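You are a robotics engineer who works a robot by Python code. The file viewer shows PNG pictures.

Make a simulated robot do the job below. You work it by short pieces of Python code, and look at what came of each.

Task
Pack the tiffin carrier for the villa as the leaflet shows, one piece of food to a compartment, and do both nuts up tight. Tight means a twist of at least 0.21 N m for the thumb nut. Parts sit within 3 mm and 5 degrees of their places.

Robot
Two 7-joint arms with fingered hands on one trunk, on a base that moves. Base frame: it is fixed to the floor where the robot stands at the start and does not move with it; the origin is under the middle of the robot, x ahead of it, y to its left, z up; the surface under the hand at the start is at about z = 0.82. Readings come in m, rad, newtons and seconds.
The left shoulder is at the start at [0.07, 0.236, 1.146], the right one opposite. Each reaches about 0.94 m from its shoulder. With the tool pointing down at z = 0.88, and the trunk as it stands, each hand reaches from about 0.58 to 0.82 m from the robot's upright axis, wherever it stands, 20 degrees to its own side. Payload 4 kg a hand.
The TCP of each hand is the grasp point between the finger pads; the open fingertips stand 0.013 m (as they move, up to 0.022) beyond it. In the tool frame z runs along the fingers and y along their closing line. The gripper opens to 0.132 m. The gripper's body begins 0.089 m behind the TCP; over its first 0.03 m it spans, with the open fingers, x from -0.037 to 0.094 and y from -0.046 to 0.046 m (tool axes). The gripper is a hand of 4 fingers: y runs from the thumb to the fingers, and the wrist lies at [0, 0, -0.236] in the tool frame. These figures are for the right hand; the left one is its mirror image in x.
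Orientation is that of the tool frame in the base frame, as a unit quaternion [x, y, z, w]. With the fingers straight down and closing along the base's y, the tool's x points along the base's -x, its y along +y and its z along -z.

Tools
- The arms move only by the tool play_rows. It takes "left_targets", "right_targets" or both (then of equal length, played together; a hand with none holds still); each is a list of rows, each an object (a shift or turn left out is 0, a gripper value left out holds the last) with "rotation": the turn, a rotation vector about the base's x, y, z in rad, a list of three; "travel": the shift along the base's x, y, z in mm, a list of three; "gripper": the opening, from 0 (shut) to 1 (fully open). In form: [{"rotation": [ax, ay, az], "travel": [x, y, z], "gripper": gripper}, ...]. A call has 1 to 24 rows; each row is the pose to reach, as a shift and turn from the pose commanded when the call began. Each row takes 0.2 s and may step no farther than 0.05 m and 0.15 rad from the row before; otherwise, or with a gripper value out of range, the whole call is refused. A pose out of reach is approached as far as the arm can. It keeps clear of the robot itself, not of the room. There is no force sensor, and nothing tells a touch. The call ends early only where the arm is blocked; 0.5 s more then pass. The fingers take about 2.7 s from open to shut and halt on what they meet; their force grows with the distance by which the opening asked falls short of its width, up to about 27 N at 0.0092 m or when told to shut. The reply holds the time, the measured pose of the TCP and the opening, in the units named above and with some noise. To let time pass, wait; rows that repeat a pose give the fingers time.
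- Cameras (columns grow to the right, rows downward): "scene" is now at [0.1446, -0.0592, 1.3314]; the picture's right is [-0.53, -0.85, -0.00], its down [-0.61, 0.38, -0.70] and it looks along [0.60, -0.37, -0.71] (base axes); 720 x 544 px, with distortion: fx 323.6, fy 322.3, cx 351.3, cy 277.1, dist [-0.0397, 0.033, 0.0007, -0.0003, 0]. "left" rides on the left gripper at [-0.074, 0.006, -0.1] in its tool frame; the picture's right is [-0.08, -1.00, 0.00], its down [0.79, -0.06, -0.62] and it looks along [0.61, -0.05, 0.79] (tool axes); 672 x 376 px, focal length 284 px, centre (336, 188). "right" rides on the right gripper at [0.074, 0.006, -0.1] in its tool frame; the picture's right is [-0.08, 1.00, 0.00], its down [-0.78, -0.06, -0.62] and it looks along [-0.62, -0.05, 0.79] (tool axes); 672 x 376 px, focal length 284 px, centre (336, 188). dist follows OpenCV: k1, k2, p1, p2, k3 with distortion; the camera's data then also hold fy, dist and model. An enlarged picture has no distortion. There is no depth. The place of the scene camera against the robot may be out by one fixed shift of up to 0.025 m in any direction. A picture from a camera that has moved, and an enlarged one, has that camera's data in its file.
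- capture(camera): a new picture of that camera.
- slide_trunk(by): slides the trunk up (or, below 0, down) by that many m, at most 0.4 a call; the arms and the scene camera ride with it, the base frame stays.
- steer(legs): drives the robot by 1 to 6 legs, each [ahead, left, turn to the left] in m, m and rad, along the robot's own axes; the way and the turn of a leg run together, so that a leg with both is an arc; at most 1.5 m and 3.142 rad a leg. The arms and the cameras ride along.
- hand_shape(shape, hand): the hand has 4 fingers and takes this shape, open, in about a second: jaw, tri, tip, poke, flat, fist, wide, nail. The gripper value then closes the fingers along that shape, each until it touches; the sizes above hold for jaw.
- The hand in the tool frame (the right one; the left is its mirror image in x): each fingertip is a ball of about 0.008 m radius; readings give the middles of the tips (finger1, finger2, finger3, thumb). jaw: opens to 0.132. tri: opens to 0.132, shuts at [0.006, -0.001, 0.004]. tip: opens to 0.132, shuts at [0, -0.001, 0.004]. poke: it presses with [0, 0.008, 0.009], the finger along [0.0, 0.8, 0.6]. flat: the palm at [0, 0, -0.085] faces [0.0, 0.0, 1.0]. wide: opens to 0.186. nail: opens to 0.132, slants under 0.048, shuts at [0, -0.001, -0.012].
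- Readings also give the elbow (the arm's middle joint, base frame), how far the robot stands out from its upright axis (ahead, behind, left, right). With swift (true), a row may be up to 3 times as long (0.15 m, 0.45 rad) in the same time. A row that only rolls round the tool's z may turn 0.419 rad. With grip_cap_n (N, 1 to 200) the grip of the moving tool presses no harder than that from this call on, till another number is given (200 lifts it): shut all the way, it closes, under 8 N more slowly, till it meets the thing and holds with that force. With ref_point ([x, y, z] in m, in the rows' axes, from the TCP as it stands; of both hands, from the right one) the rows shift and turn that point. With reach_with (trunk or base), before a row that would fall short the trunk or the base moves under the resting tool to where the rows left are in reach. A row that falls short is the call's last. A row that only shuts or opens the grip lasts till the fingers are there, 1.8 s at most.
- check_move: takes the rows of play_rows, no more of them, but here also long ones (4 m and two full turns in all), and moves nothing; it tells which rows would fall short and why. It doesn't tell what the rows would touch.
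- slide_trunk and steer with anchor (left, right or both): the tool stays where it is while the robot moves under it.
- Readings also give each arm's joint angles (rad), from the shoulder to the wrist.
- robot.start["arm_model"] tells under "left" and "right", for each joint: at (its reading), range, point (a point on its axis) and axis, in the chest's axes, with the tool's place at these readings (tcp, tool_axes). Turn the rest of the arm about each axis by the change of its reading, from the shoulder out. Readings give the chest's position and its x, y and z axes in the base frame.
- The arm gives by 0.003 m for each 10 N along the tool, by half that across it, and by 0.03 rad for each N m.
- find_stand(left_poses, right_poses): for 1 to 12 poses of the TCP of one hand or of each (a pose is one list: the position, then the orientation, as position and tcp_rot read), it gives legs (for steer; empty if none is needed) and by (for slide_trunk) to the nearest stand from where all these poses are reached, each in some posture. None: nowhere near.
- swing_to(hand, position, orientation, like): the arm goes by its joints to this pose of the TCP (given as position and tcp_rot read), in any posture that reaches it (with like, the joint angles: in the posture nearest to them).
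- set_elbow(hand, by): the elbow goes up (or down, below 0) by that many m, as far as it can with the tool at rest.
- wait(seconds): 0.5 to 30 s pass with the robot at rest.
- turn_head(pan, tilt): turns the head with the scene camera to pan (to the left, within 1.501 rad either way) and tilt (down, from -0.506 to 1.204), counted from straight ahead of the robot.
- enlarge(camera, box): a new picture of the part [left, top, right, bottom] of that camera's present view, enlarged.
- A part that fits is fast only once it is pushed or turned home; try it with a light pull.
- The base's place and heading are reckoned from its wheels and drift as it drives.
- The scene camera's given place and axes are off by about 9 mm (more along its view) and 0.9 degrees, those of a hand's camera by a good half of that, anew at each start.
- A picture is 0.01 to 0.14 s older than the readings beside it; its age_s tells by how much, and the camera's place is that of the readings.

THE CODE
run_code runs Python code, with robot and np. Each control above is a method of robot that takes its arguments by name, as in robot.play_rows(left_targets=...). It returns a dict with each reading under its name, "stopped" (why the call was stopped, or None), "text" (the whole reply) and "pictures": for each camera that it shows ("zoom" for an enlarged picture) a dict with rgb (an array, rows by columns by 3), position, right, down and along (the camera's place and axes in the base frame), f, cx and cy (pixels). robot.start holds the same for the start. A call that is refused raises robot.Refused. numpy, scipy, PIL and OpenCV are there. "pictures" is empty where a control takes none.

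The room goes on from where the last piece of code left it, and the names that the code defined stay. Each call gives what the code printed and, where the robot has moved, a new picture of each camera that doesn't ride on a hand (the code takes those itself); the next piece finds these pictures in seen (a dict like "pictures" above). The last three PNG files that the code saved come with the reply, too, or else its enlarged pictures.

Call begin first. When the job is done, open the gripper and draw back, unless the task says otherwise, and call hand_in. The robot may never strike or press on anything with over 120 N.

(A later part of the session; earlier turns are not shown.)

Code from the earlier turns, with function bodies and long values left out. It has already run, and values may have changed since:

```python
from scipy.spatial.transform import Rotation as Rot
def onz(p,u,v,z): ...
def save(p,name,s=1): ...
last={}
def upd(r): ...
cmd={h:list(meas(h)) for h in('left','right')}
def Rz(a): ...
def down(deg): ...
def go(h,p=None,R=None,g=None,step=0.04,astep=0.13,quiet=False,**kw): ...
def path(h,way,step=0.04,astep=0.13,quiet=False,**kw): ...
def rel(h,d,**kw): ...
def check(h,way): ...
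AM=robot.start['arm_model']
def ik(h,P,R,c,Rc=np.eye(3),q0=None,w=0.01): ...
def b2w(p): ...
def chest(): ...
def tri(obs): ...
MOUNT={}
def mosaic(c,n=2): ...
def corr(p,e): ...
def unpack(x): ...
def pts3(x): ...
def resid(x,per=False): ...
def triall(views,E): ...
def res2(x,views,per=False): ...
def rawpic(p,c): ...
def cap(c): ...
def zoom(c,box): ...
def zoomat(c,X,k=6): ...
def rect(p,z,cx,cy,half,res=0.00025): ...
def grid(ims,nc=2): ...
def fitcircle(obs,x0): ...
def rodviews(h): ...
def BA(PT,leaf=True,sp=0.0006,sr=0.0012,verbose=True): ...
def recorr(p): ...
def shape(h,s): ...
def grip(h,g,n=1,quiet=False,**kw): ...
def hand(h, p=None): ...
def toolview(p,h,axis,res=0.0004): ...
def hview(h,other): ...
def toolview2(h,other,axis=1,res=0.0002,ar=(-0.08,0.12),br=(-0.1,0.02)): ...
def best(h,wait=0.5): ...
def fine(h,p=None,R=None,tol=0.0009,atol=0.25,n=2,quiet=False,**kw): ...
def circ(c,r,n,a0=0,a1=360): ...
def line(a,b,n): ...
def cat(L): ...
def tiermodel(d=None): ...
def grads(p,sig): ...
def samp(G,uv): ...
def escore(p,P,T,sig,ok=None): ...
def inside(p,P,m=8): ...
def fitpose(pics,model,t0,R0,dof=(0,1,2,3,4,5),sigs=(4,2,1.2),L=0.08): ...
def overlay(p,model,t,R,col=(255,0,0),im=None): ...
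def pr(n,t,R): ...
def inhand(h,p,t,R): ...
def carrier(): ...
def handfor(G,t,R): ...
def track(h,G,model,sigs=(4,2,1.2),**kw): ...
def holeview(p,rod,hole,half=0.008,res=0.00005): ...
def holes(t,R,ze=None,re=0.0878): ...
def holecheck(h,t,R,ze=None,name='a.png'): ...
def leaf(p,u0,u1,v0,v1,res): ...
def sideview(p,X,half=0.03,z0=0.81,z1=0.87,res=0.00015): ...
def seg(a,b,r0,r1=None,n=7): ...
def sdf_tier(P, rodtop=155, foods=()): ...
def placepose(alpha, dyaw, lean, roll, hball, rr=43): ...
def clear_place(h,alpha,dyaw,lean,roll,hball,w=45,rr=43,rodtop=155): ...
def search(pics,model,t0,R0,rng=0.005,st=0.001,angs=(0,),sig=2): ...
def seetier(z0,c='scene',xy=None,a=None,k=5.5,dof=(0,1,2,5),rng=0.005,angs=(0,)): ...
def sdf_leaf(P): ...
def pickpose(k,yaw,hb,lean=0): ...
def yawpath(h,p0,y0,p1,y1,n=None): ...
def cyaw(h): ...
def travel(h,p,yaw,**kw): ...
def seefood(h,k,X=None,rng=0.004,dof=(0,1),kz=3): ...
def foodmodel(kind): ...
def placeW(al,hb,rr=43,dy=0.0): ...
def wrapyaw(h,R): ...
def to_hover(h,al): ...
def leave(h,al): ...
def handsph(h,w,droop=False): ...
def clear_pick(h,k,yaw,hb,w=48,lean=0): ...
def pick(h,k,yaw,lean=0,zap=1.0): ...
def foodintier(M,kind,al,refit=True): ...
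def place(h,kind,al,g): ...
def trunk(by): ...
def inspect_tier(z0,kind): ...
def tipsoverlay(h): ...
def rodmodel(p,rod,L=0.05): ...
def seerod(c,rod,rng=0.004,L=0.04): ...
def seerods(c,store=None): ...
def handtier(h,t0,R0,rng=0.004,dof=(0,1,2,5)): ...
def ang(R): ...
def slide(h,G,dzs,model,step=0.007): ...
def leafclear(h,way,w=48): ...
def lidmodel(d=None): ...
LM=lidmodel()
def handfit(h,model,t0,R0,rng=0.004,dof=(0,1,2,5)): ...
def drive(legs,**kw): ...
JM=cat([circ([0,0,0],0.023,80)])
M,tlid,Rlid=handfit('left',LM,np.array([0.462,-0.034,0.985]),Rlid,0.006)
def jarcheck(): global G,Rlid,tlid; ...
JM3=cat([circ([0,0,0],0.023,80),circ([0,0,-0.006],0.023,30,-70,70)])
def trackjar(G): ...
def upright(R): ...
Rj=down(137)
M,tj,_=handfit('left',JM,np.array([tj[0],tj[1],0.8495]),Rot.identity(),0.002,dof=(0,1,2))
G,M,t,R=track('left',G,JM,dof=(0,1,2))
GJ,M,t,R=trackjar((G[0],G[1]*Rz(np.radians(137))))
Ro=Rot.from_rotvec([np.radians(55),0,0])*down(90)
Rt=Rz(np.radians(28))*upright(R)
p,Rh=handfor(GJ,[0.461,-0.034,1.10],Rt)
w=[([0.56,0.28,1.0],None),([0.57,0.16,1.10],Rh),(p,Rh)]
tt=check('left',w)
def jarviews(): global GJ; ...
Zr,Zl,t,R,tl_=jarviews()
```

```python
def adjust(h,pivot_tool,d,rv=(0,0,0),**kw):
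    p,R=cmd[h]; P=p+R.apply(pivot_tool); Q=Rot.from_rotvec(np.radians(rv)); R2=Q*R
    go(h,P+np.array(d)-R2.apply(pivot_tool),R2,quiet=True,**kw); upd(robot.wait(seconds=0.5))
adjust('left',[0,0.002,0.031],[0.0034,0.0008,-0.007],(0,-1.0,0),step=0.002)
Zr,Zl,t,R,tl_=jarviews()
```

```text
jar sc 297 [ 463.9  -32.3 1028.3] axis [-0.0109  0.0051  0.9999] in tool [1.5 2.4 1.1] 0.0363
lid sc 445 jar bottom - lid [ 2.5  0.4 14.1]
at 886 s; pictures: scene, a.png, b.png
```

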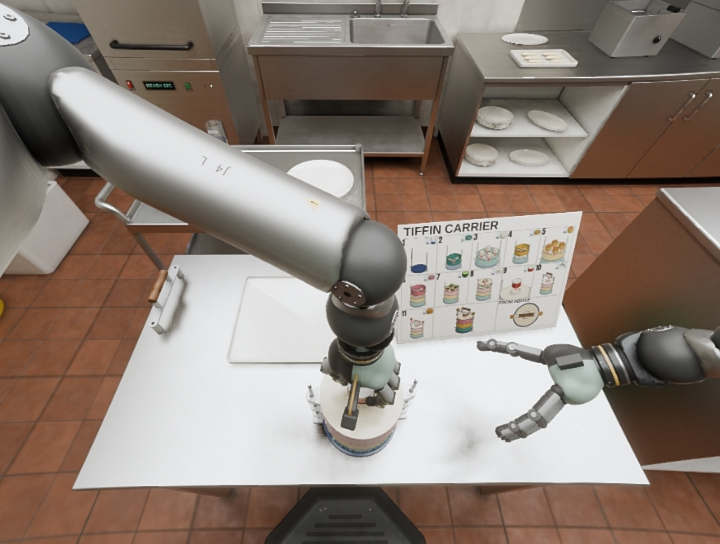

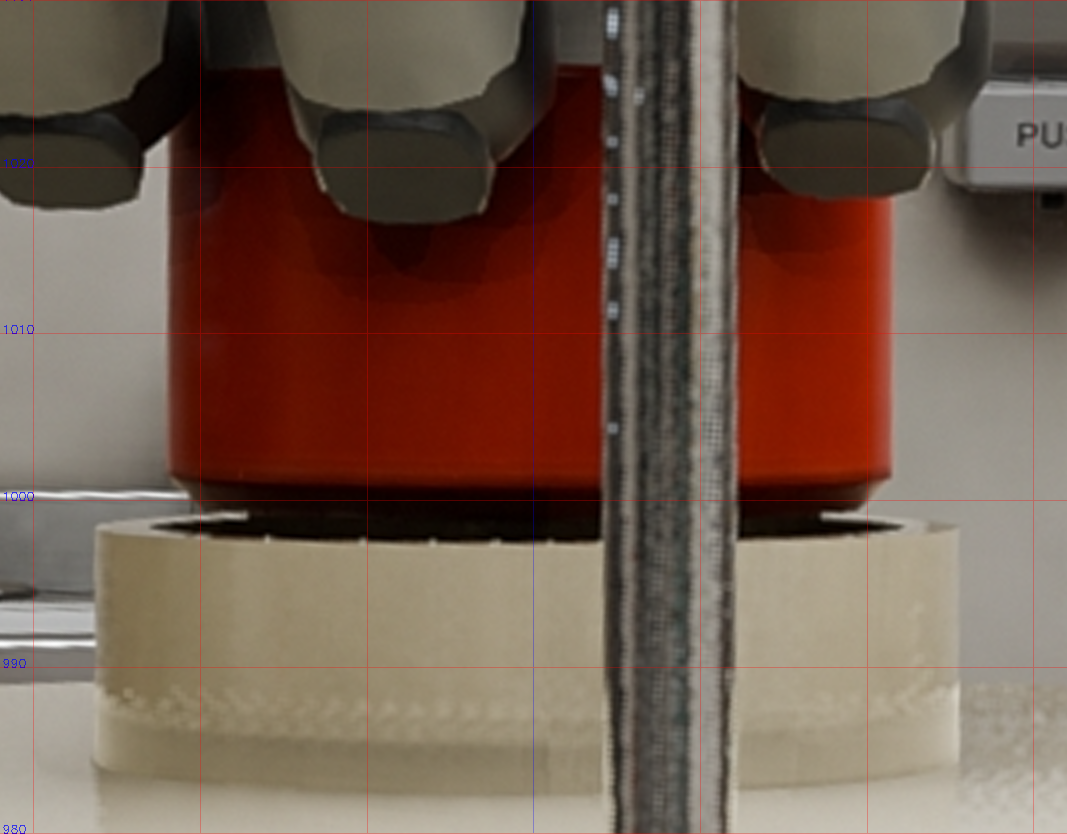

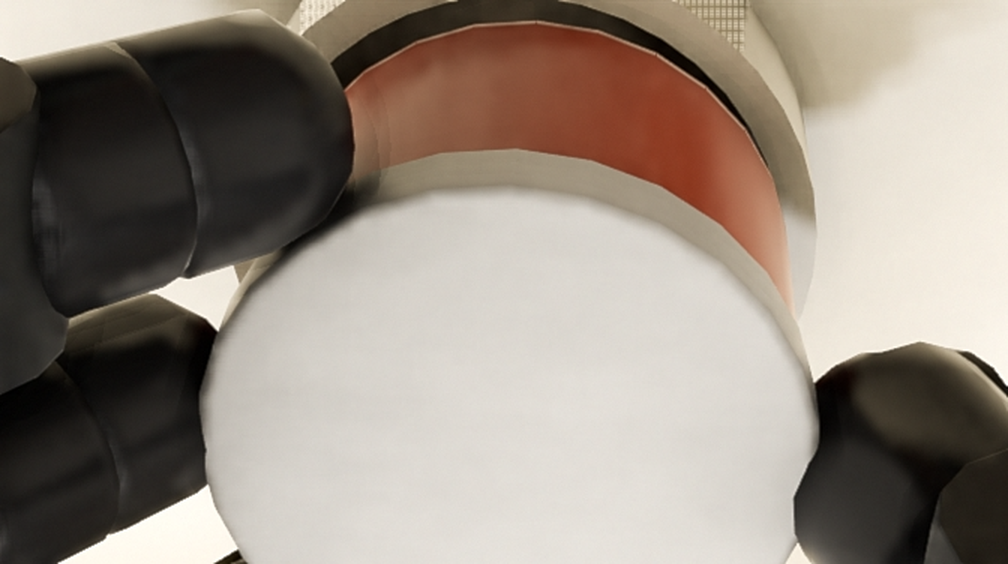

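```python
def jarlat(zj):
    Zl=zoomat('left',[0.452,-0.032,0.998],4)
    md=cat([circ([0,0,0],0.0227,60,95,205),circ([0,0,0],0.0259,60,85,205)]); tr,_,sc=fitpose([Zl],md,*search([Zl],md,np.array([0.4615,-0.033,0.9985]),Rot.identity(),0.003,0.0004,sig=2),dof=(0,1),sigs=(2,1.2))
    mj=circ([0,0,0],0.0218,60,95,205); tj,_,sc2=fitpose([Zl],mj,*search([Zl],mj,np.array([tr[0],tr[1],zj]),Rot.identity(),0.0012,0.0002,sig=2),dof=(0,1),sigs=(2,1.2))
    print('jar-ring',np.round((tj-tr)*1000,2),sc,sc2); save(overlay(Zl,mj,tj,_,(0,255,0),overlay(Zl,md,tr,_)),'b.png',1.5); return tj-tr
e=jarlat(1.0015)
```

```text
jar-ring [0.1 1.3 3. ] 372.70753502202444 226.97058499635378
at 886 s; pictures: b.png
```

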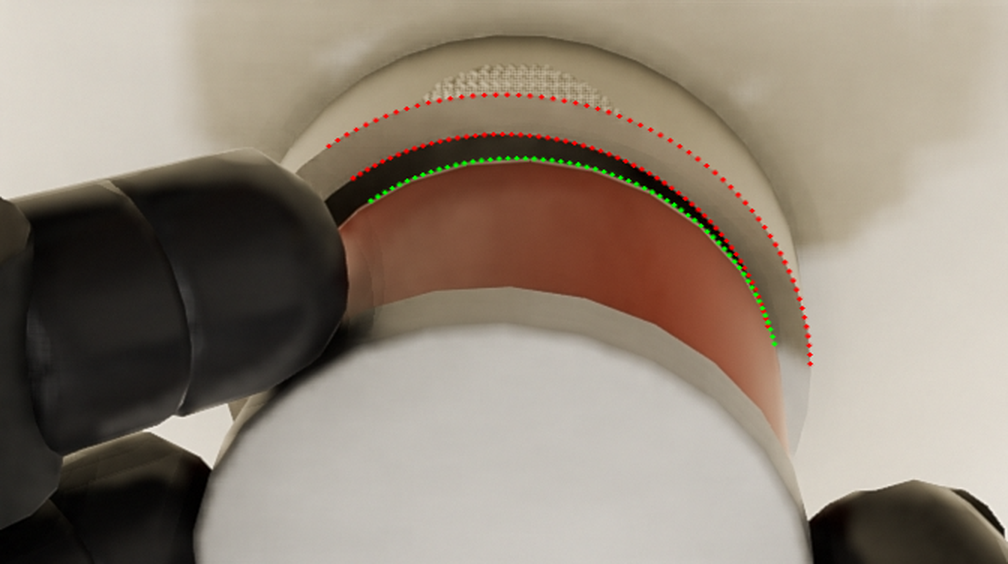

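```python
adjust('left',[0,0,0.03],[-0.0001,-0.0013,0])
def side(z0=0.98,z1=1.03):
    Zr=zoomat('right',[0.461,-0.034,1.005],6); a=sideview(Zr,np.array([0.461,-0.034,1.0]),half=0.032,z0=z0,z1=z1,res=0.00006); save(a,'a.png',0.8); return a
a=side(); e=jarlat(1.0015)
```

```text
jar-ring [-0.7  -0.74  3.  ] 386.88431631576685 246.02249570702207
at 887 s; pictures: scene, a.png, b.png
```

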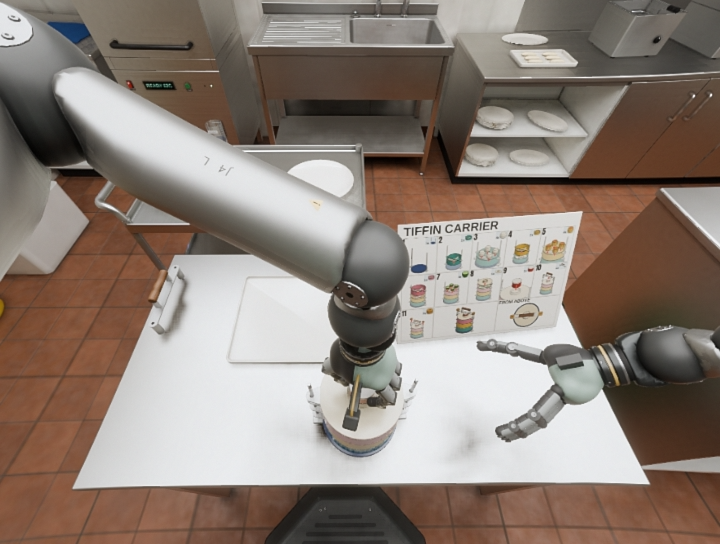

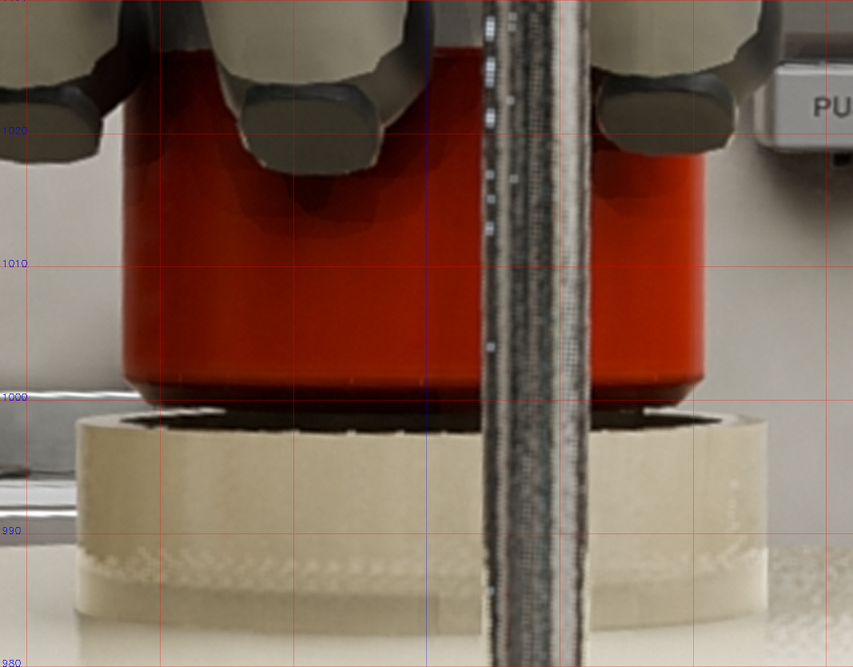

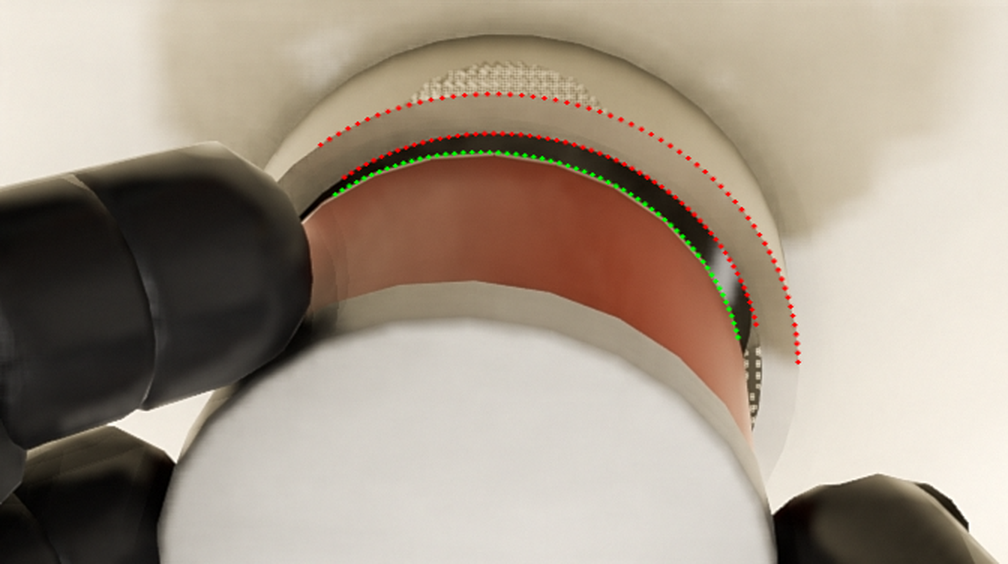

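```python
p,R=cmd['left']; p=p+[0.0004,0.0005,0]
path('left',[(p,R),(p,R),(p+[0,0,-0.0045],R)],step=0.0012,quiet=True); upd(robot.wait(seconds=0.5))
a=side(); GJ,M,t,R=trackjar(GJ); save(zoomat('left',[0.452,-0.032,0.998],4),'b.png',1.2)
```

```text
jar sc 285 [ 463.4  -34.7 1024.7] axis [-0.0074  0.0136  0.9999] in tool [1.5 2.4 1.1] 0.0363
at 889 s; pictures: scene, a.png, b.png
```

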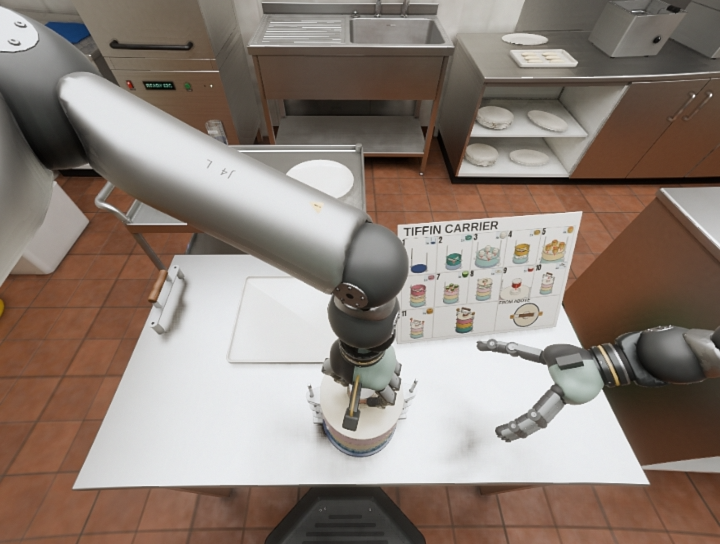

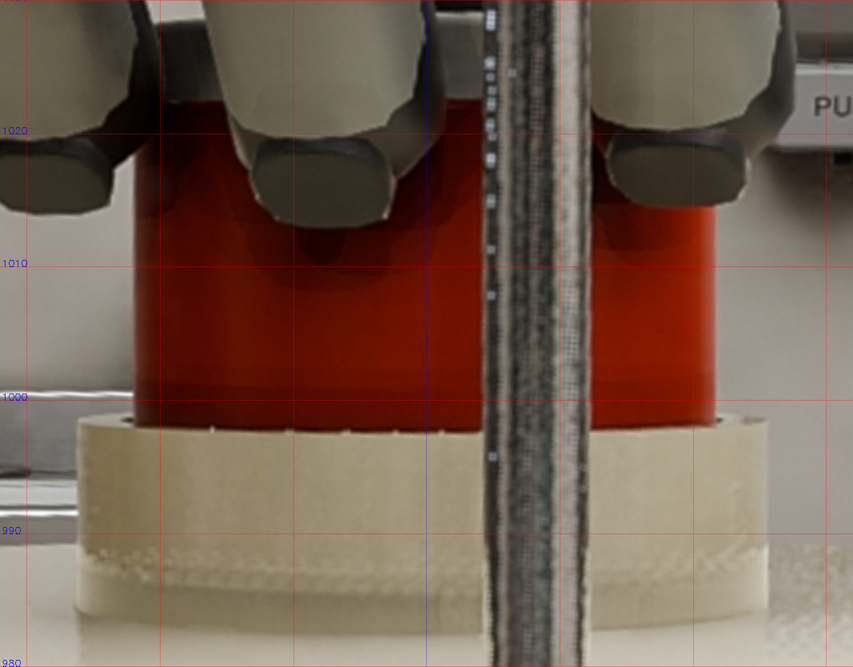

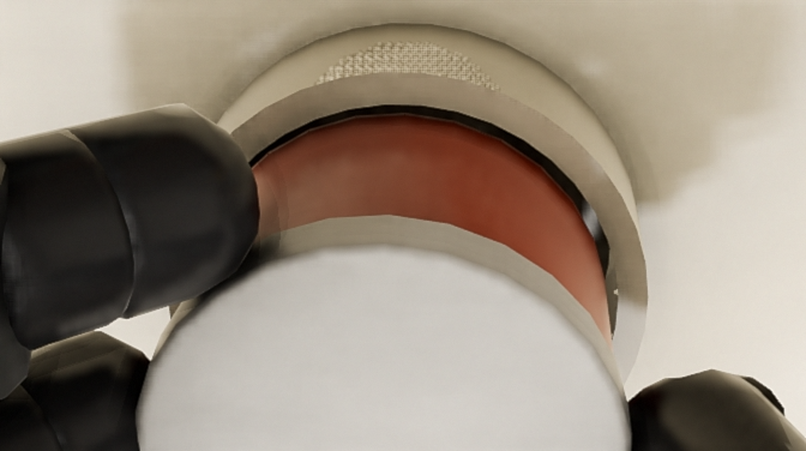

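```python
for dz in(0.005,0.005):
    g0=GJ[0].copy(); rel('left',[0,0.0002,-dz],step=0.0015,quiet=True); upd(robot.wait(seconds=0.5)); GJ,M,t,R=trackjar(GJ)
    if np.linalg.norm(GJ[0]-g0)>0.0008: print('slip'); break
a=side()
```

```text
jar sc 294 [ 462.8  -34.7 1019.5] axis [-0.0124  0.0076  0.9999] in tool [1.5 2.3 1.1] 0.0363
jar sc 300 [ 463.7  -34.1 1014.8] axis [0.0086 0.0085 0.9999] in tool [0.9 2.3 0.2] 0.0363
slip
at 892 s; pictures: scene, a.png
```

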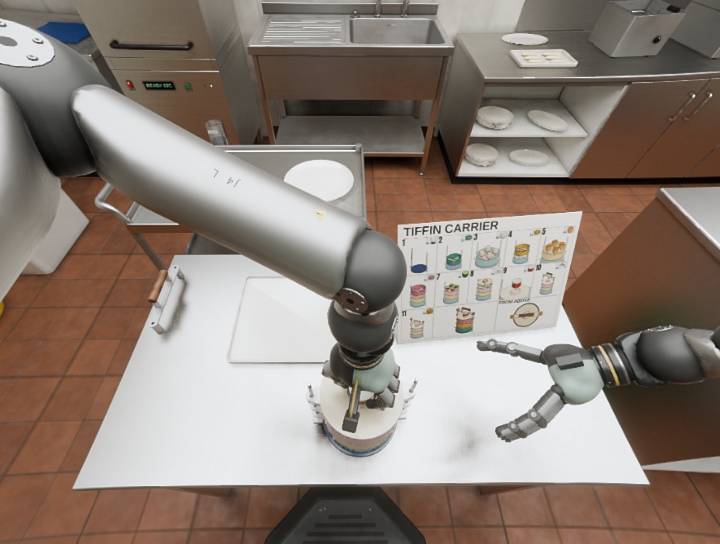

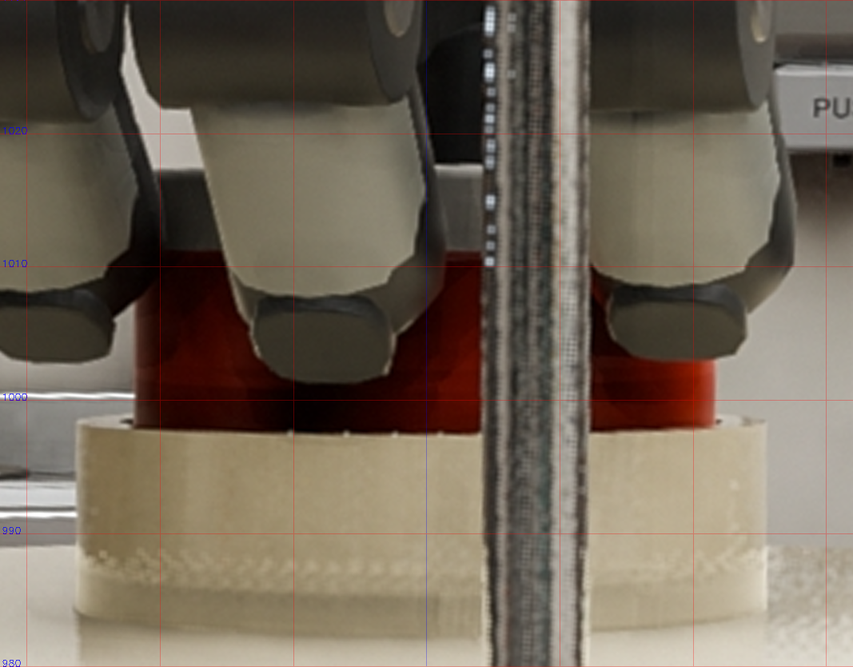

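```python
grip('left',62/132,n=2)
rel('left',[0,0,0.03],step=0.006,quiet=True); go('left',[0.461,-0.034,1.11],step=0.03,quiet=True)
a=side()
path('left',[([0.57,0.16,1.11],down(165)),([0.68,0.36,1.02],down(175))],quiet=True)
upd(robot.wait(seconds=0.5)); save(np.rot90(cap('right')['rgb'],2).copy(),'b.png',1.5)
```

```text
left g 0.4696969696969697 w 0.0614 [[-0.0227, 0.0381, 0.005], [-0.0001, 0.0405, 0.0055], [0.0231, 0.0382, 0.0051], [0.0, -0.0404, 0.0043]]
at 900 s; pictures: scene, a.png, b.png
```

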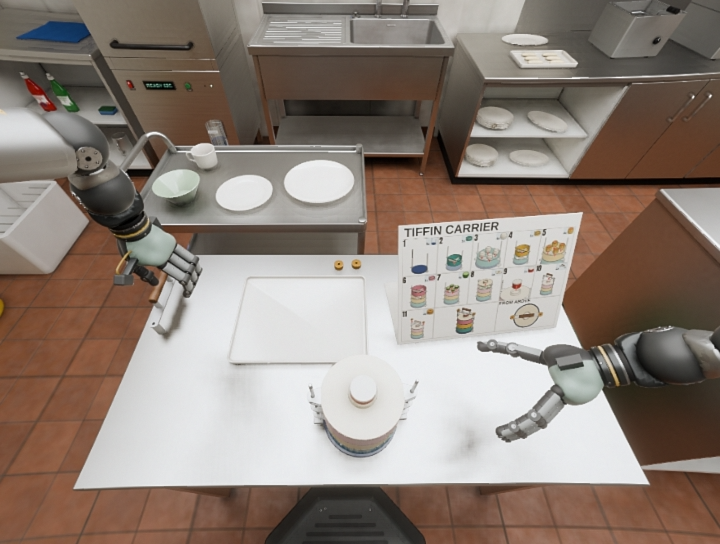

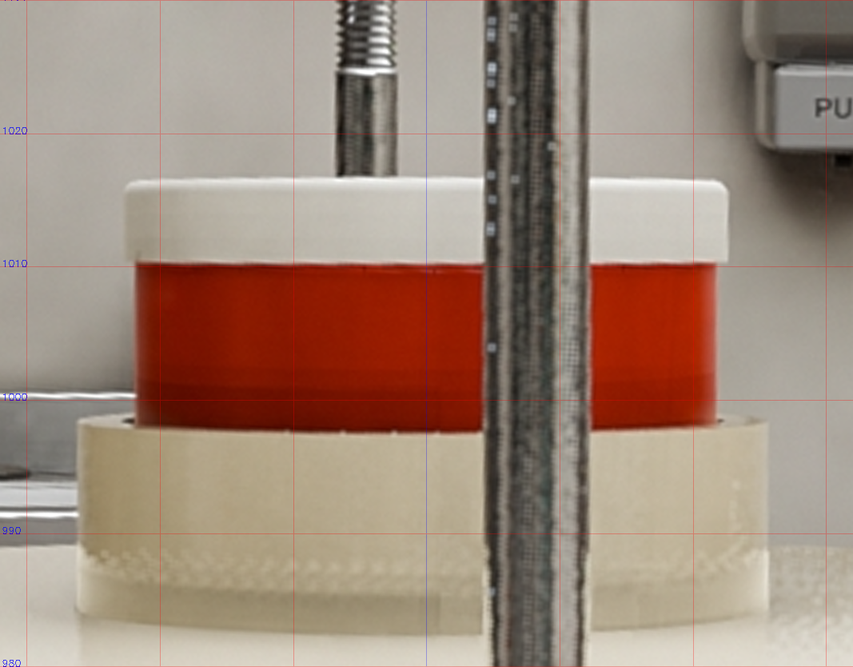

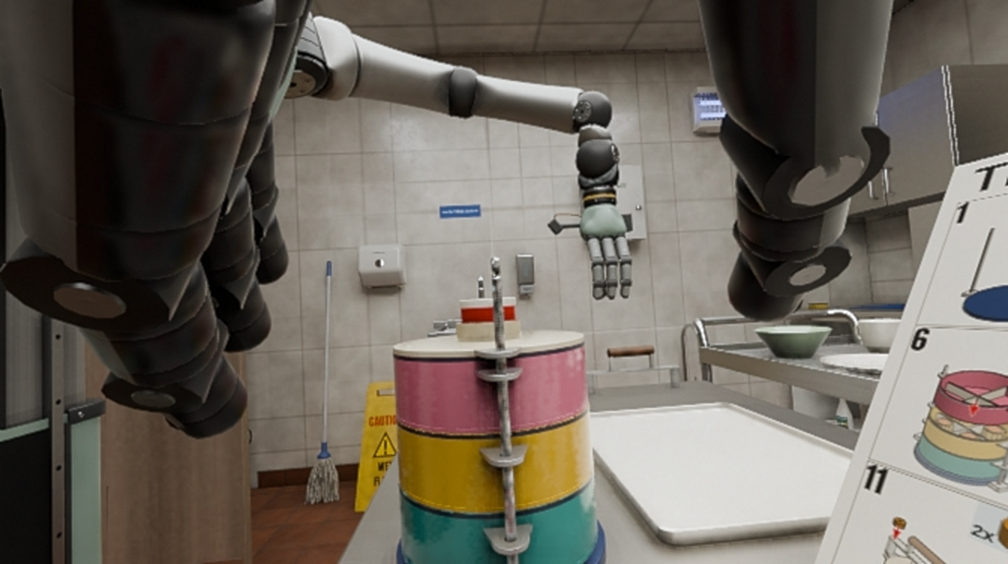

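```python
s=cap('scene'); save(s,'a.png',1.5)
l=cap('left'); save(l,'b.png',1.5)
r=cap('right'); save(r,'c.png',1.5)
```

```text
at 900 s; pictures: a.png, b.png, c.png
```

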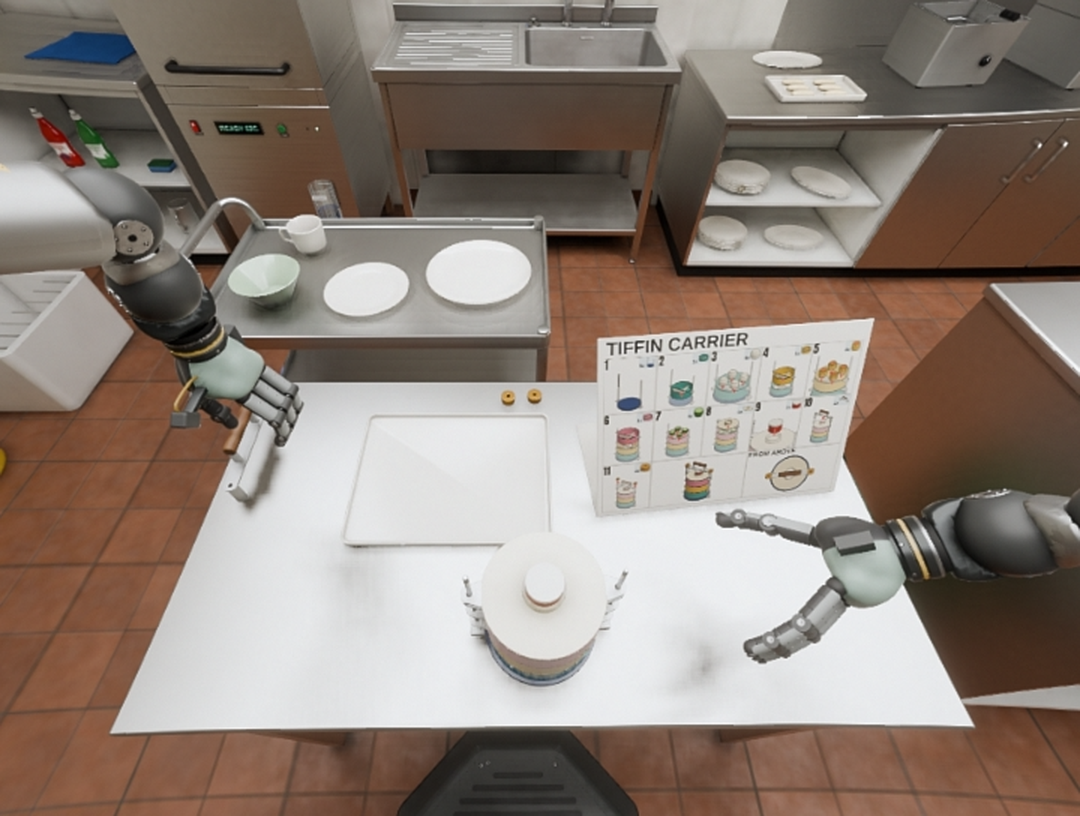

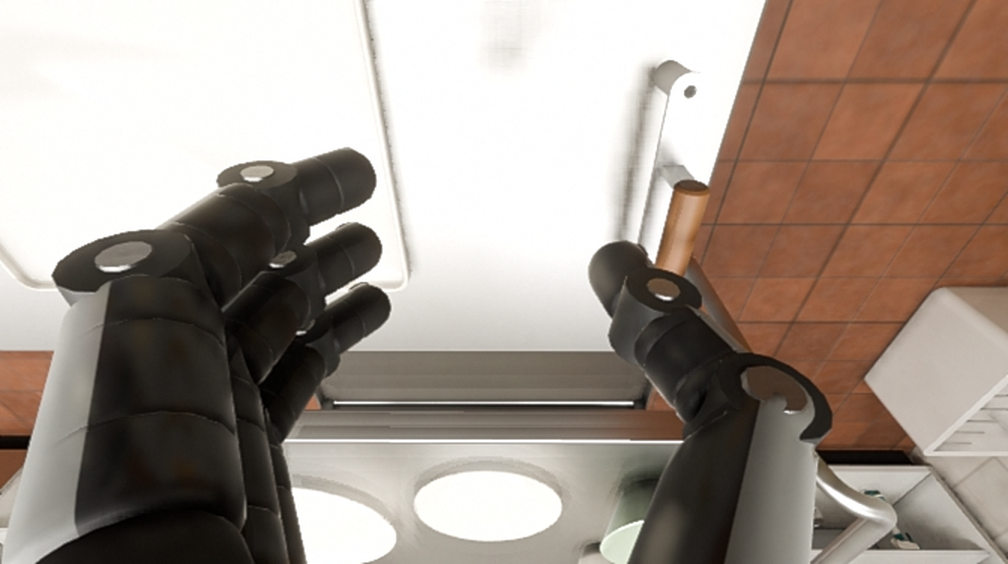

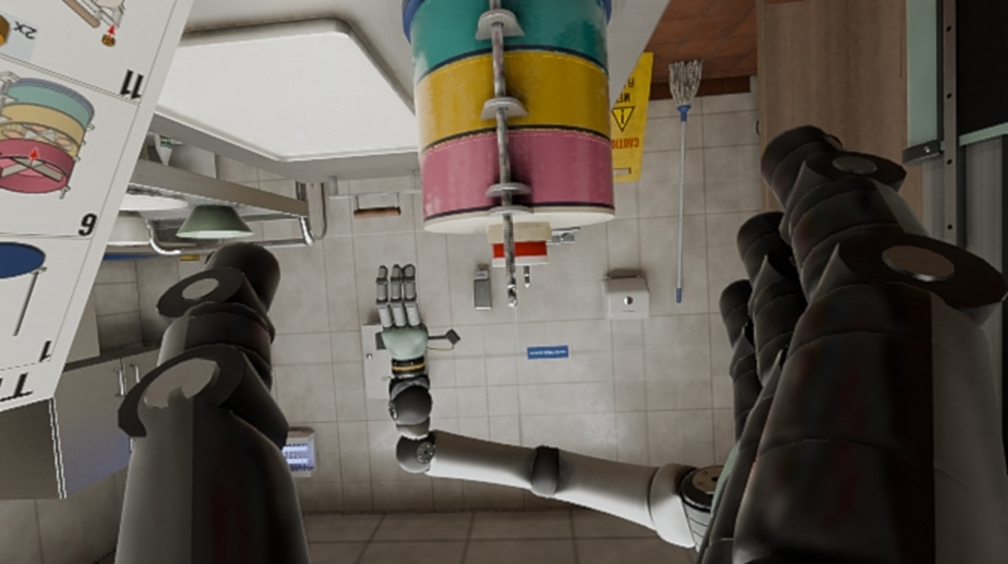

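```python
z1=zoom('scene',[395,285,515,375]); z2=zoom('scene',[480,255,600,345]); z3=zoom('scene',[320,245,380,290])
save(z1,'a.png',1.4); save(z2,'b.png',1.4); save(z3,'c.png',1.2)
```

```text
at 900 s; pictures: a.png, b.png, c.png
```

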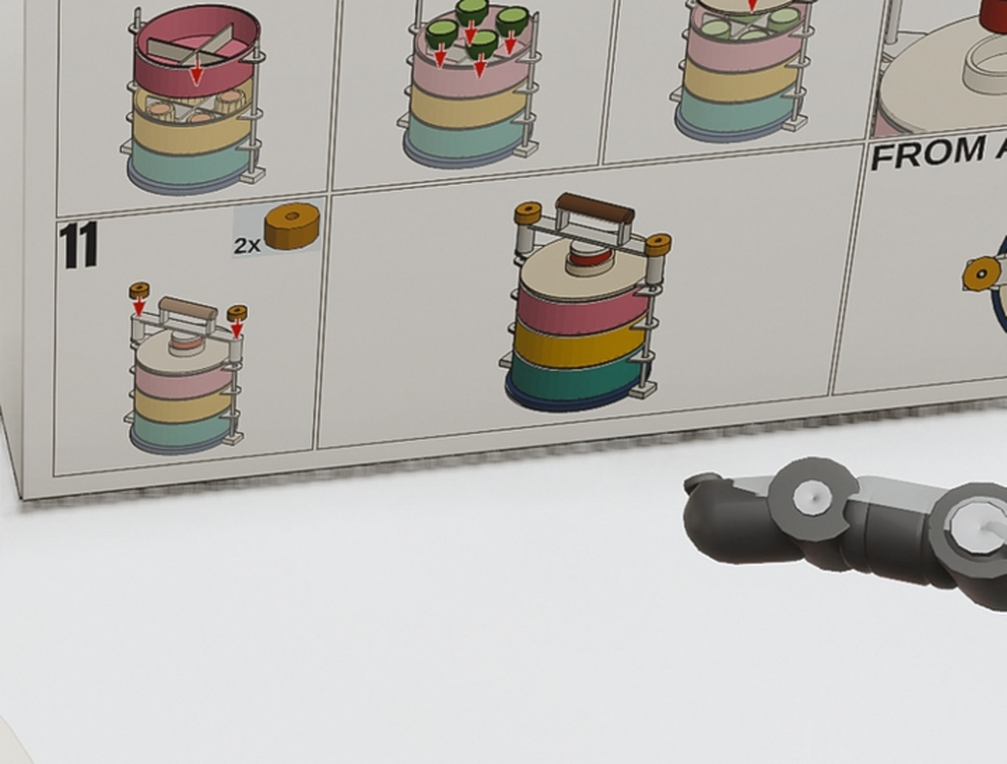

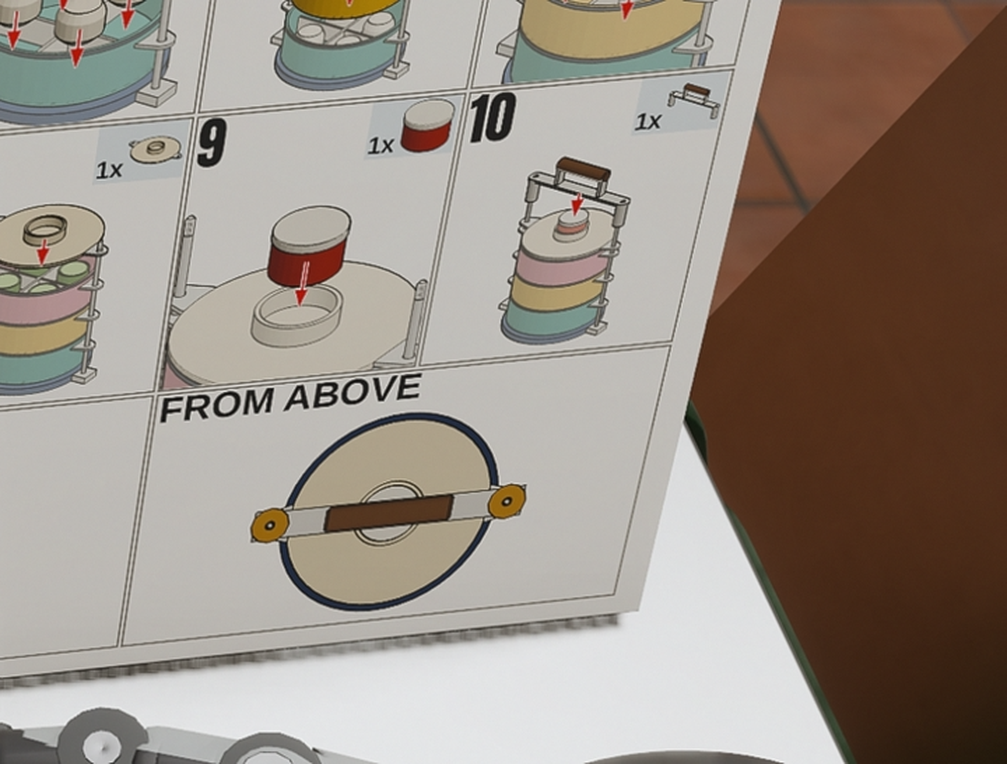

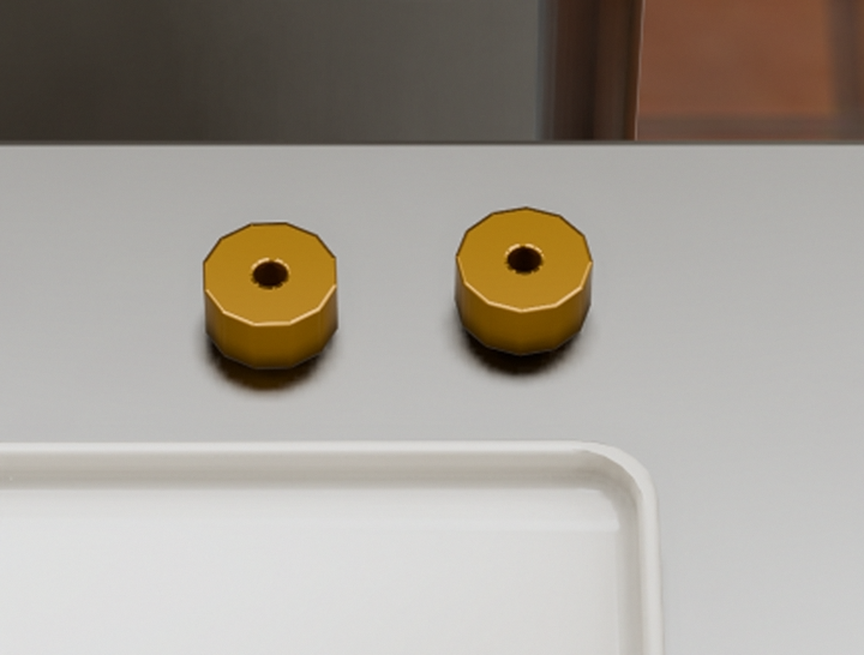

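```python
HC=np.array([0.758,0.4727,0.8975])
print(check('left',[([0.758,0.4727,0.98],down(181)),([0.758,0.4727,0.895],down(181))]))
print(chest()[0], cmd['left'][0])
c,Rc=chest()
for z in (0.90,0.98):
    print(ik('left',[0.758,0.4727,z],down(181),c,Rc,w=0.03))
print(ik('left',[0.462,-0.034,1.12],down(92),c,Rc,w=0.03))
print(ik('left',[0.462,-0.034,1.14],down(92),c,Rc,w=0.03))
print(ik('left',[0.462,-0.034,1.06],down(92),c,Rc,w=0.03))
print(AM['left']['range'])
```

```text
every row is in reach
left fingertips at the last pose, as now bent (base frame): [[0.817, -0.033, 0.891], [0.839, -0.039, 0.89], [0.861, -0.044, 0.891], [0.859, 0.039, 0.892]]
[0.1206 0.0016 1.3954] [0.68 0.36 1.02]
(array([ 1.3735,  0.493 , -2.1945,  0.4714, -1.0263,  0.5205,  0.2031]), np.float64(0.0016852303408632), np.float64(0.37111584751701576))
(array([ 1.5526,  0.6278, -2.09  ,  0.7164, -1.1918,  0.379 ,  0.1849]), np.float64(0.0006263394710409446), np.float64(0.2742308017150019))
(array([ 2.0942,  0.0354, -1.9117,  2.116 , -1.0329,  0.2901,  0.5339]), np.float64(0.0002282445985385628), np.float64(0.397272746578349))
(array([ 2.1434,  0.0494, -1.8904,  2.1218, -1.0294,  0.3432,  0.5387]), np.float64(0.00021701285326561305), np.float64(0.39149058562023686))
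(array([ 1.9347,  0.001 , -1.9731,  2.0752, -1.0527,  0.1357,  0.5001]), np.float64(0.00027500661997295004), np.float64(0.40243752580103764))
[[-1.15192, 2.96706], [-0.40143, 2.56563], [-2.56563, 2.56563], [0.03491, 2.51327], [-1.46608, 1.46608], [-2.00713, 2.00713], [-3.00197, 3.00197]]
at 900 s; pictures: scene
```

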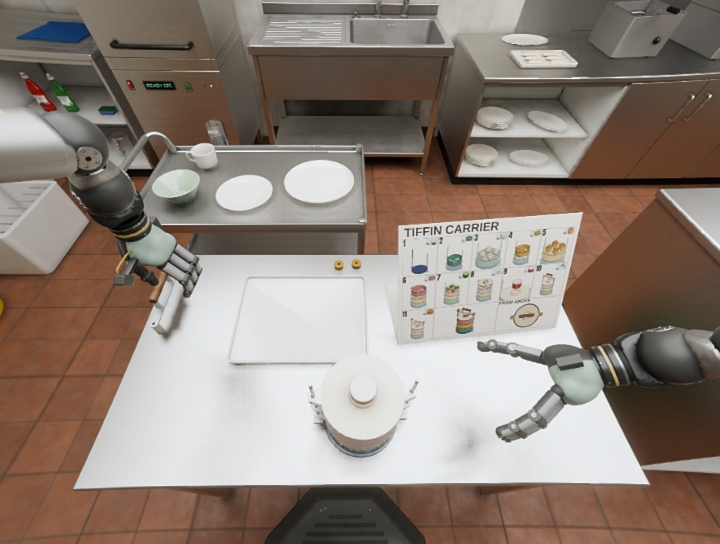

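```python
go('left',[0.69,0.473,0.97],down(181),g=0.6,quiet=True); upd(robot.wait(seconds=0.6))
M1=mosaic('left',2); save(M1,'a.png')
Zs=zoomat('scene',[0.74,0.473,0.87],5); save(Zs,'b.png',1.3)
print(best('left',0)[0], last['left_grip_width'])
```

```text
[0.6892 0.4747 0.969 ] 0.078
at 902 s; pictures: scene, a.png, b.png
```

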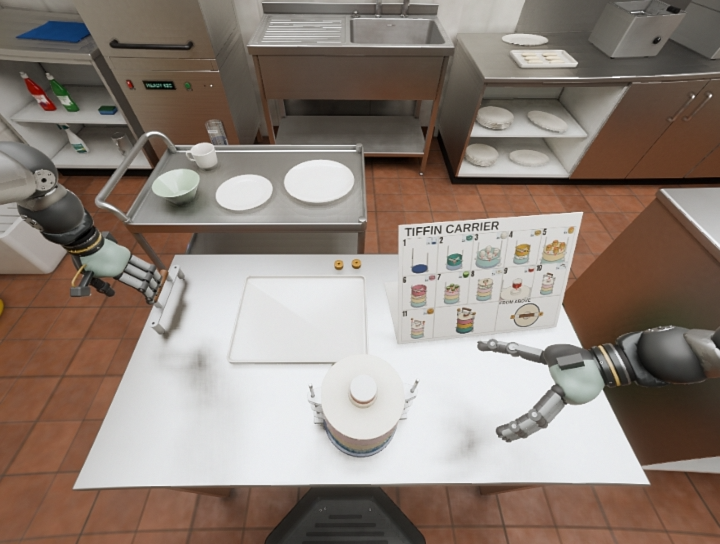

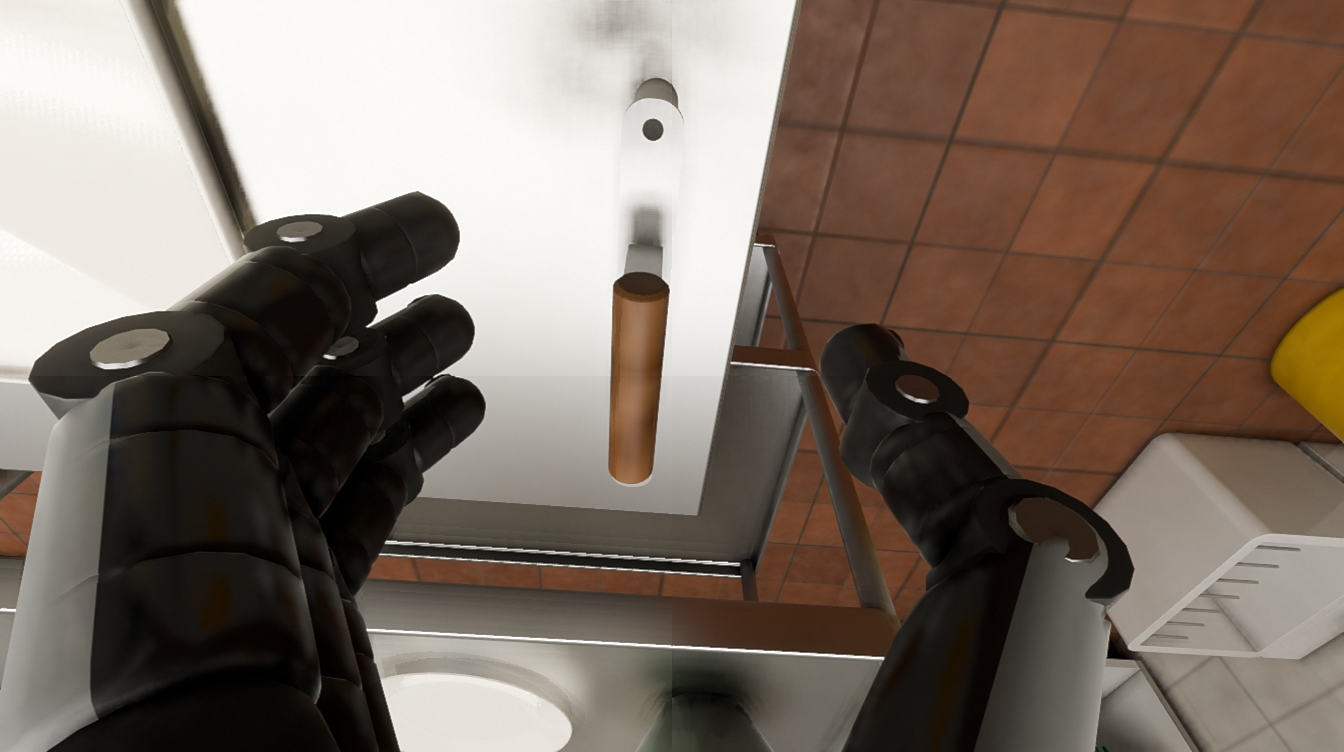

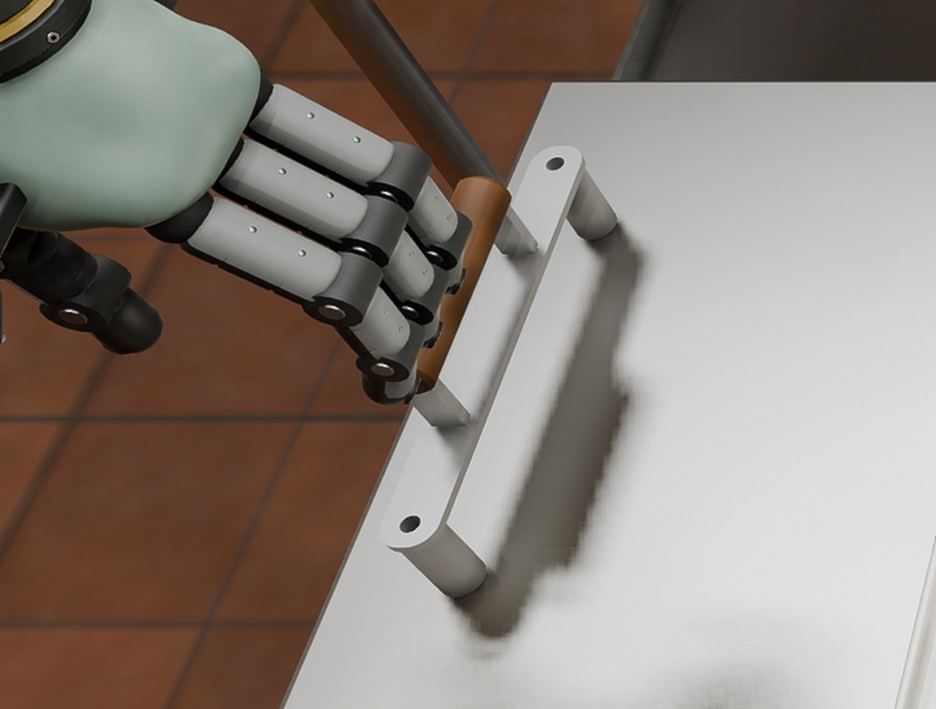

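```python
print(tri([(M1,653,130),(Zs,410/1.3,524/1.3)]))
print('near',onz(M1,653,130,0.8615),onz(Zs,410/1.3,524/1.3,0.8615),'far',onz(Zs,555/1.3,163/1.3,0.8615))
print('grip near L/R',onz(M1,612.5,300,0.8975),onz(M1,668.5,300,0.8975))
print('grip far L/R',onz(M1,609,465,0.8975),onz(M1,653,468,0.8975))
print('grip end top',onz(M1,641,272,0.8975-0.0085),onz(M1,641,301,0.8975+0.0085), 'far top',onz(M1,630,484,0.8975+0.008))
a=rect(M1,0.8615,0.70,0.472,(0.06,0.03),0.00015); b=rect(Zs,0.8615,0.70,0.472,(0.06,0.03),0.00015); save(grid([a,b]),'a.png')
save(sideview(Zs,np.array([0.6695,0.4713,0.84]),0.03,0.81,0.88,0.0001),'b.png')
```

```text
(array([0.6679, 0.4711, 0.8647]), array([0.8004, 0.8004]))
near [0.6694 0.4708 0.8615] [0.6688 0.4735 0.8615] far [0.8455 0.4757 0.8615]
grip near L/R [0.7179 0.4613 0.8975] [0.716  0.4808 0.8975]
grip far L/R [0.8013 0.4623 0.8975] [0.8013 0.4817 0.8975]
grip end top [0.7105 0.4704 0.889 ] [0.7124 0.4713 0.906 ] far top [0.8037 0.4722 0.9055]
at 902 s; pictures: a.png, b.png
```

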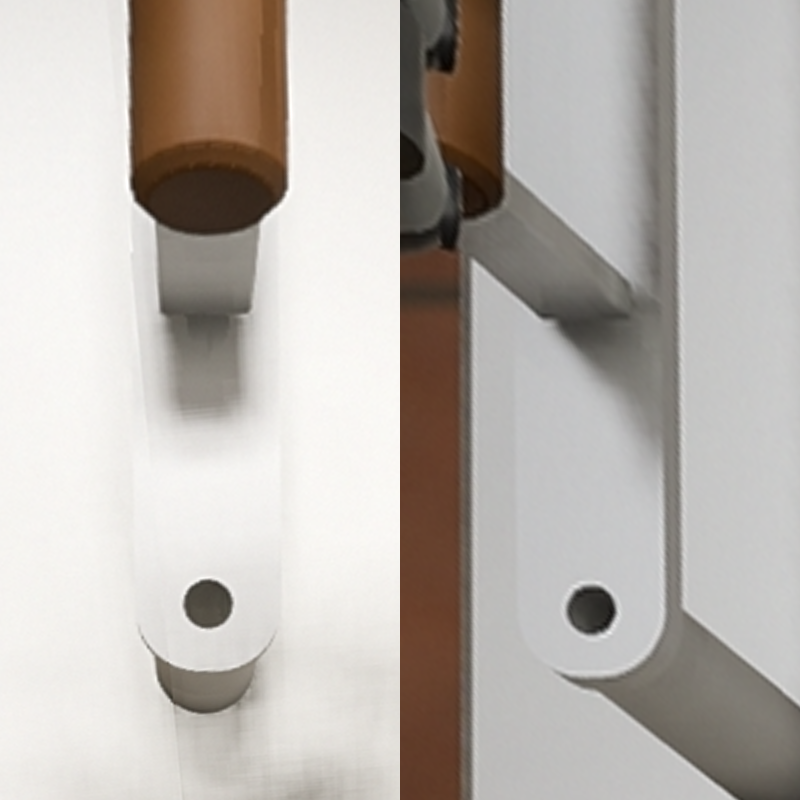

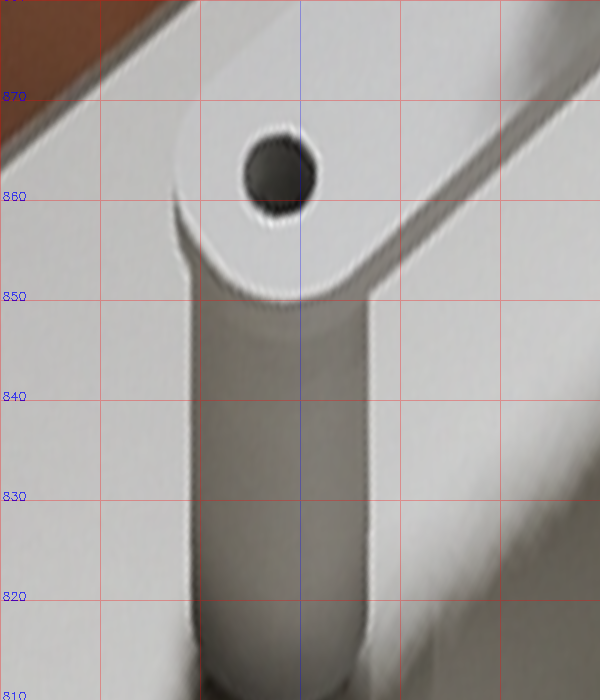

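```python
Rg=down(180.7)
go('left',[0.7575,0.4712,0.945],Rg,g=0.36,quiet=True)
fine('left',[0.7575,0.4712,0.9015],Rg,step=0.015)
M=mosaic('left',2); save(M,'a.png')
th,Rh=hand('left',M); print(th, last['left_grip_width'])
tips=[b2w(t) for t in last['left_fingertips'].values()] if isinstance(last['left_fingertips'],dict) else [b2w(t) for t in last['left_fingertips']]
print(np.array(tips))
save(rect(M,0.8975,0.7575,0.4715,(0.05,0.05),0.00015),'b.png')
save(zoomat('scene',[0.7575,0.473,0.88],5),'c.png')
```

```text
left at [0.7578 0.4706 0.9015] err [ 0.3 -0.6 -0. ] [-0.   -0.09  0.06] it 1
[0.758  0.4706 0.9017] 0.0467
[[-0.0931  0.273   0.0051]
 [-0.0709  0.279   0.0045]
 [-0.0484  0.2849  0.0046]
 [-0.0532  0.2153  0.0035]]
at 907 s; pictures: scene, a.png, b.png, c.png
```

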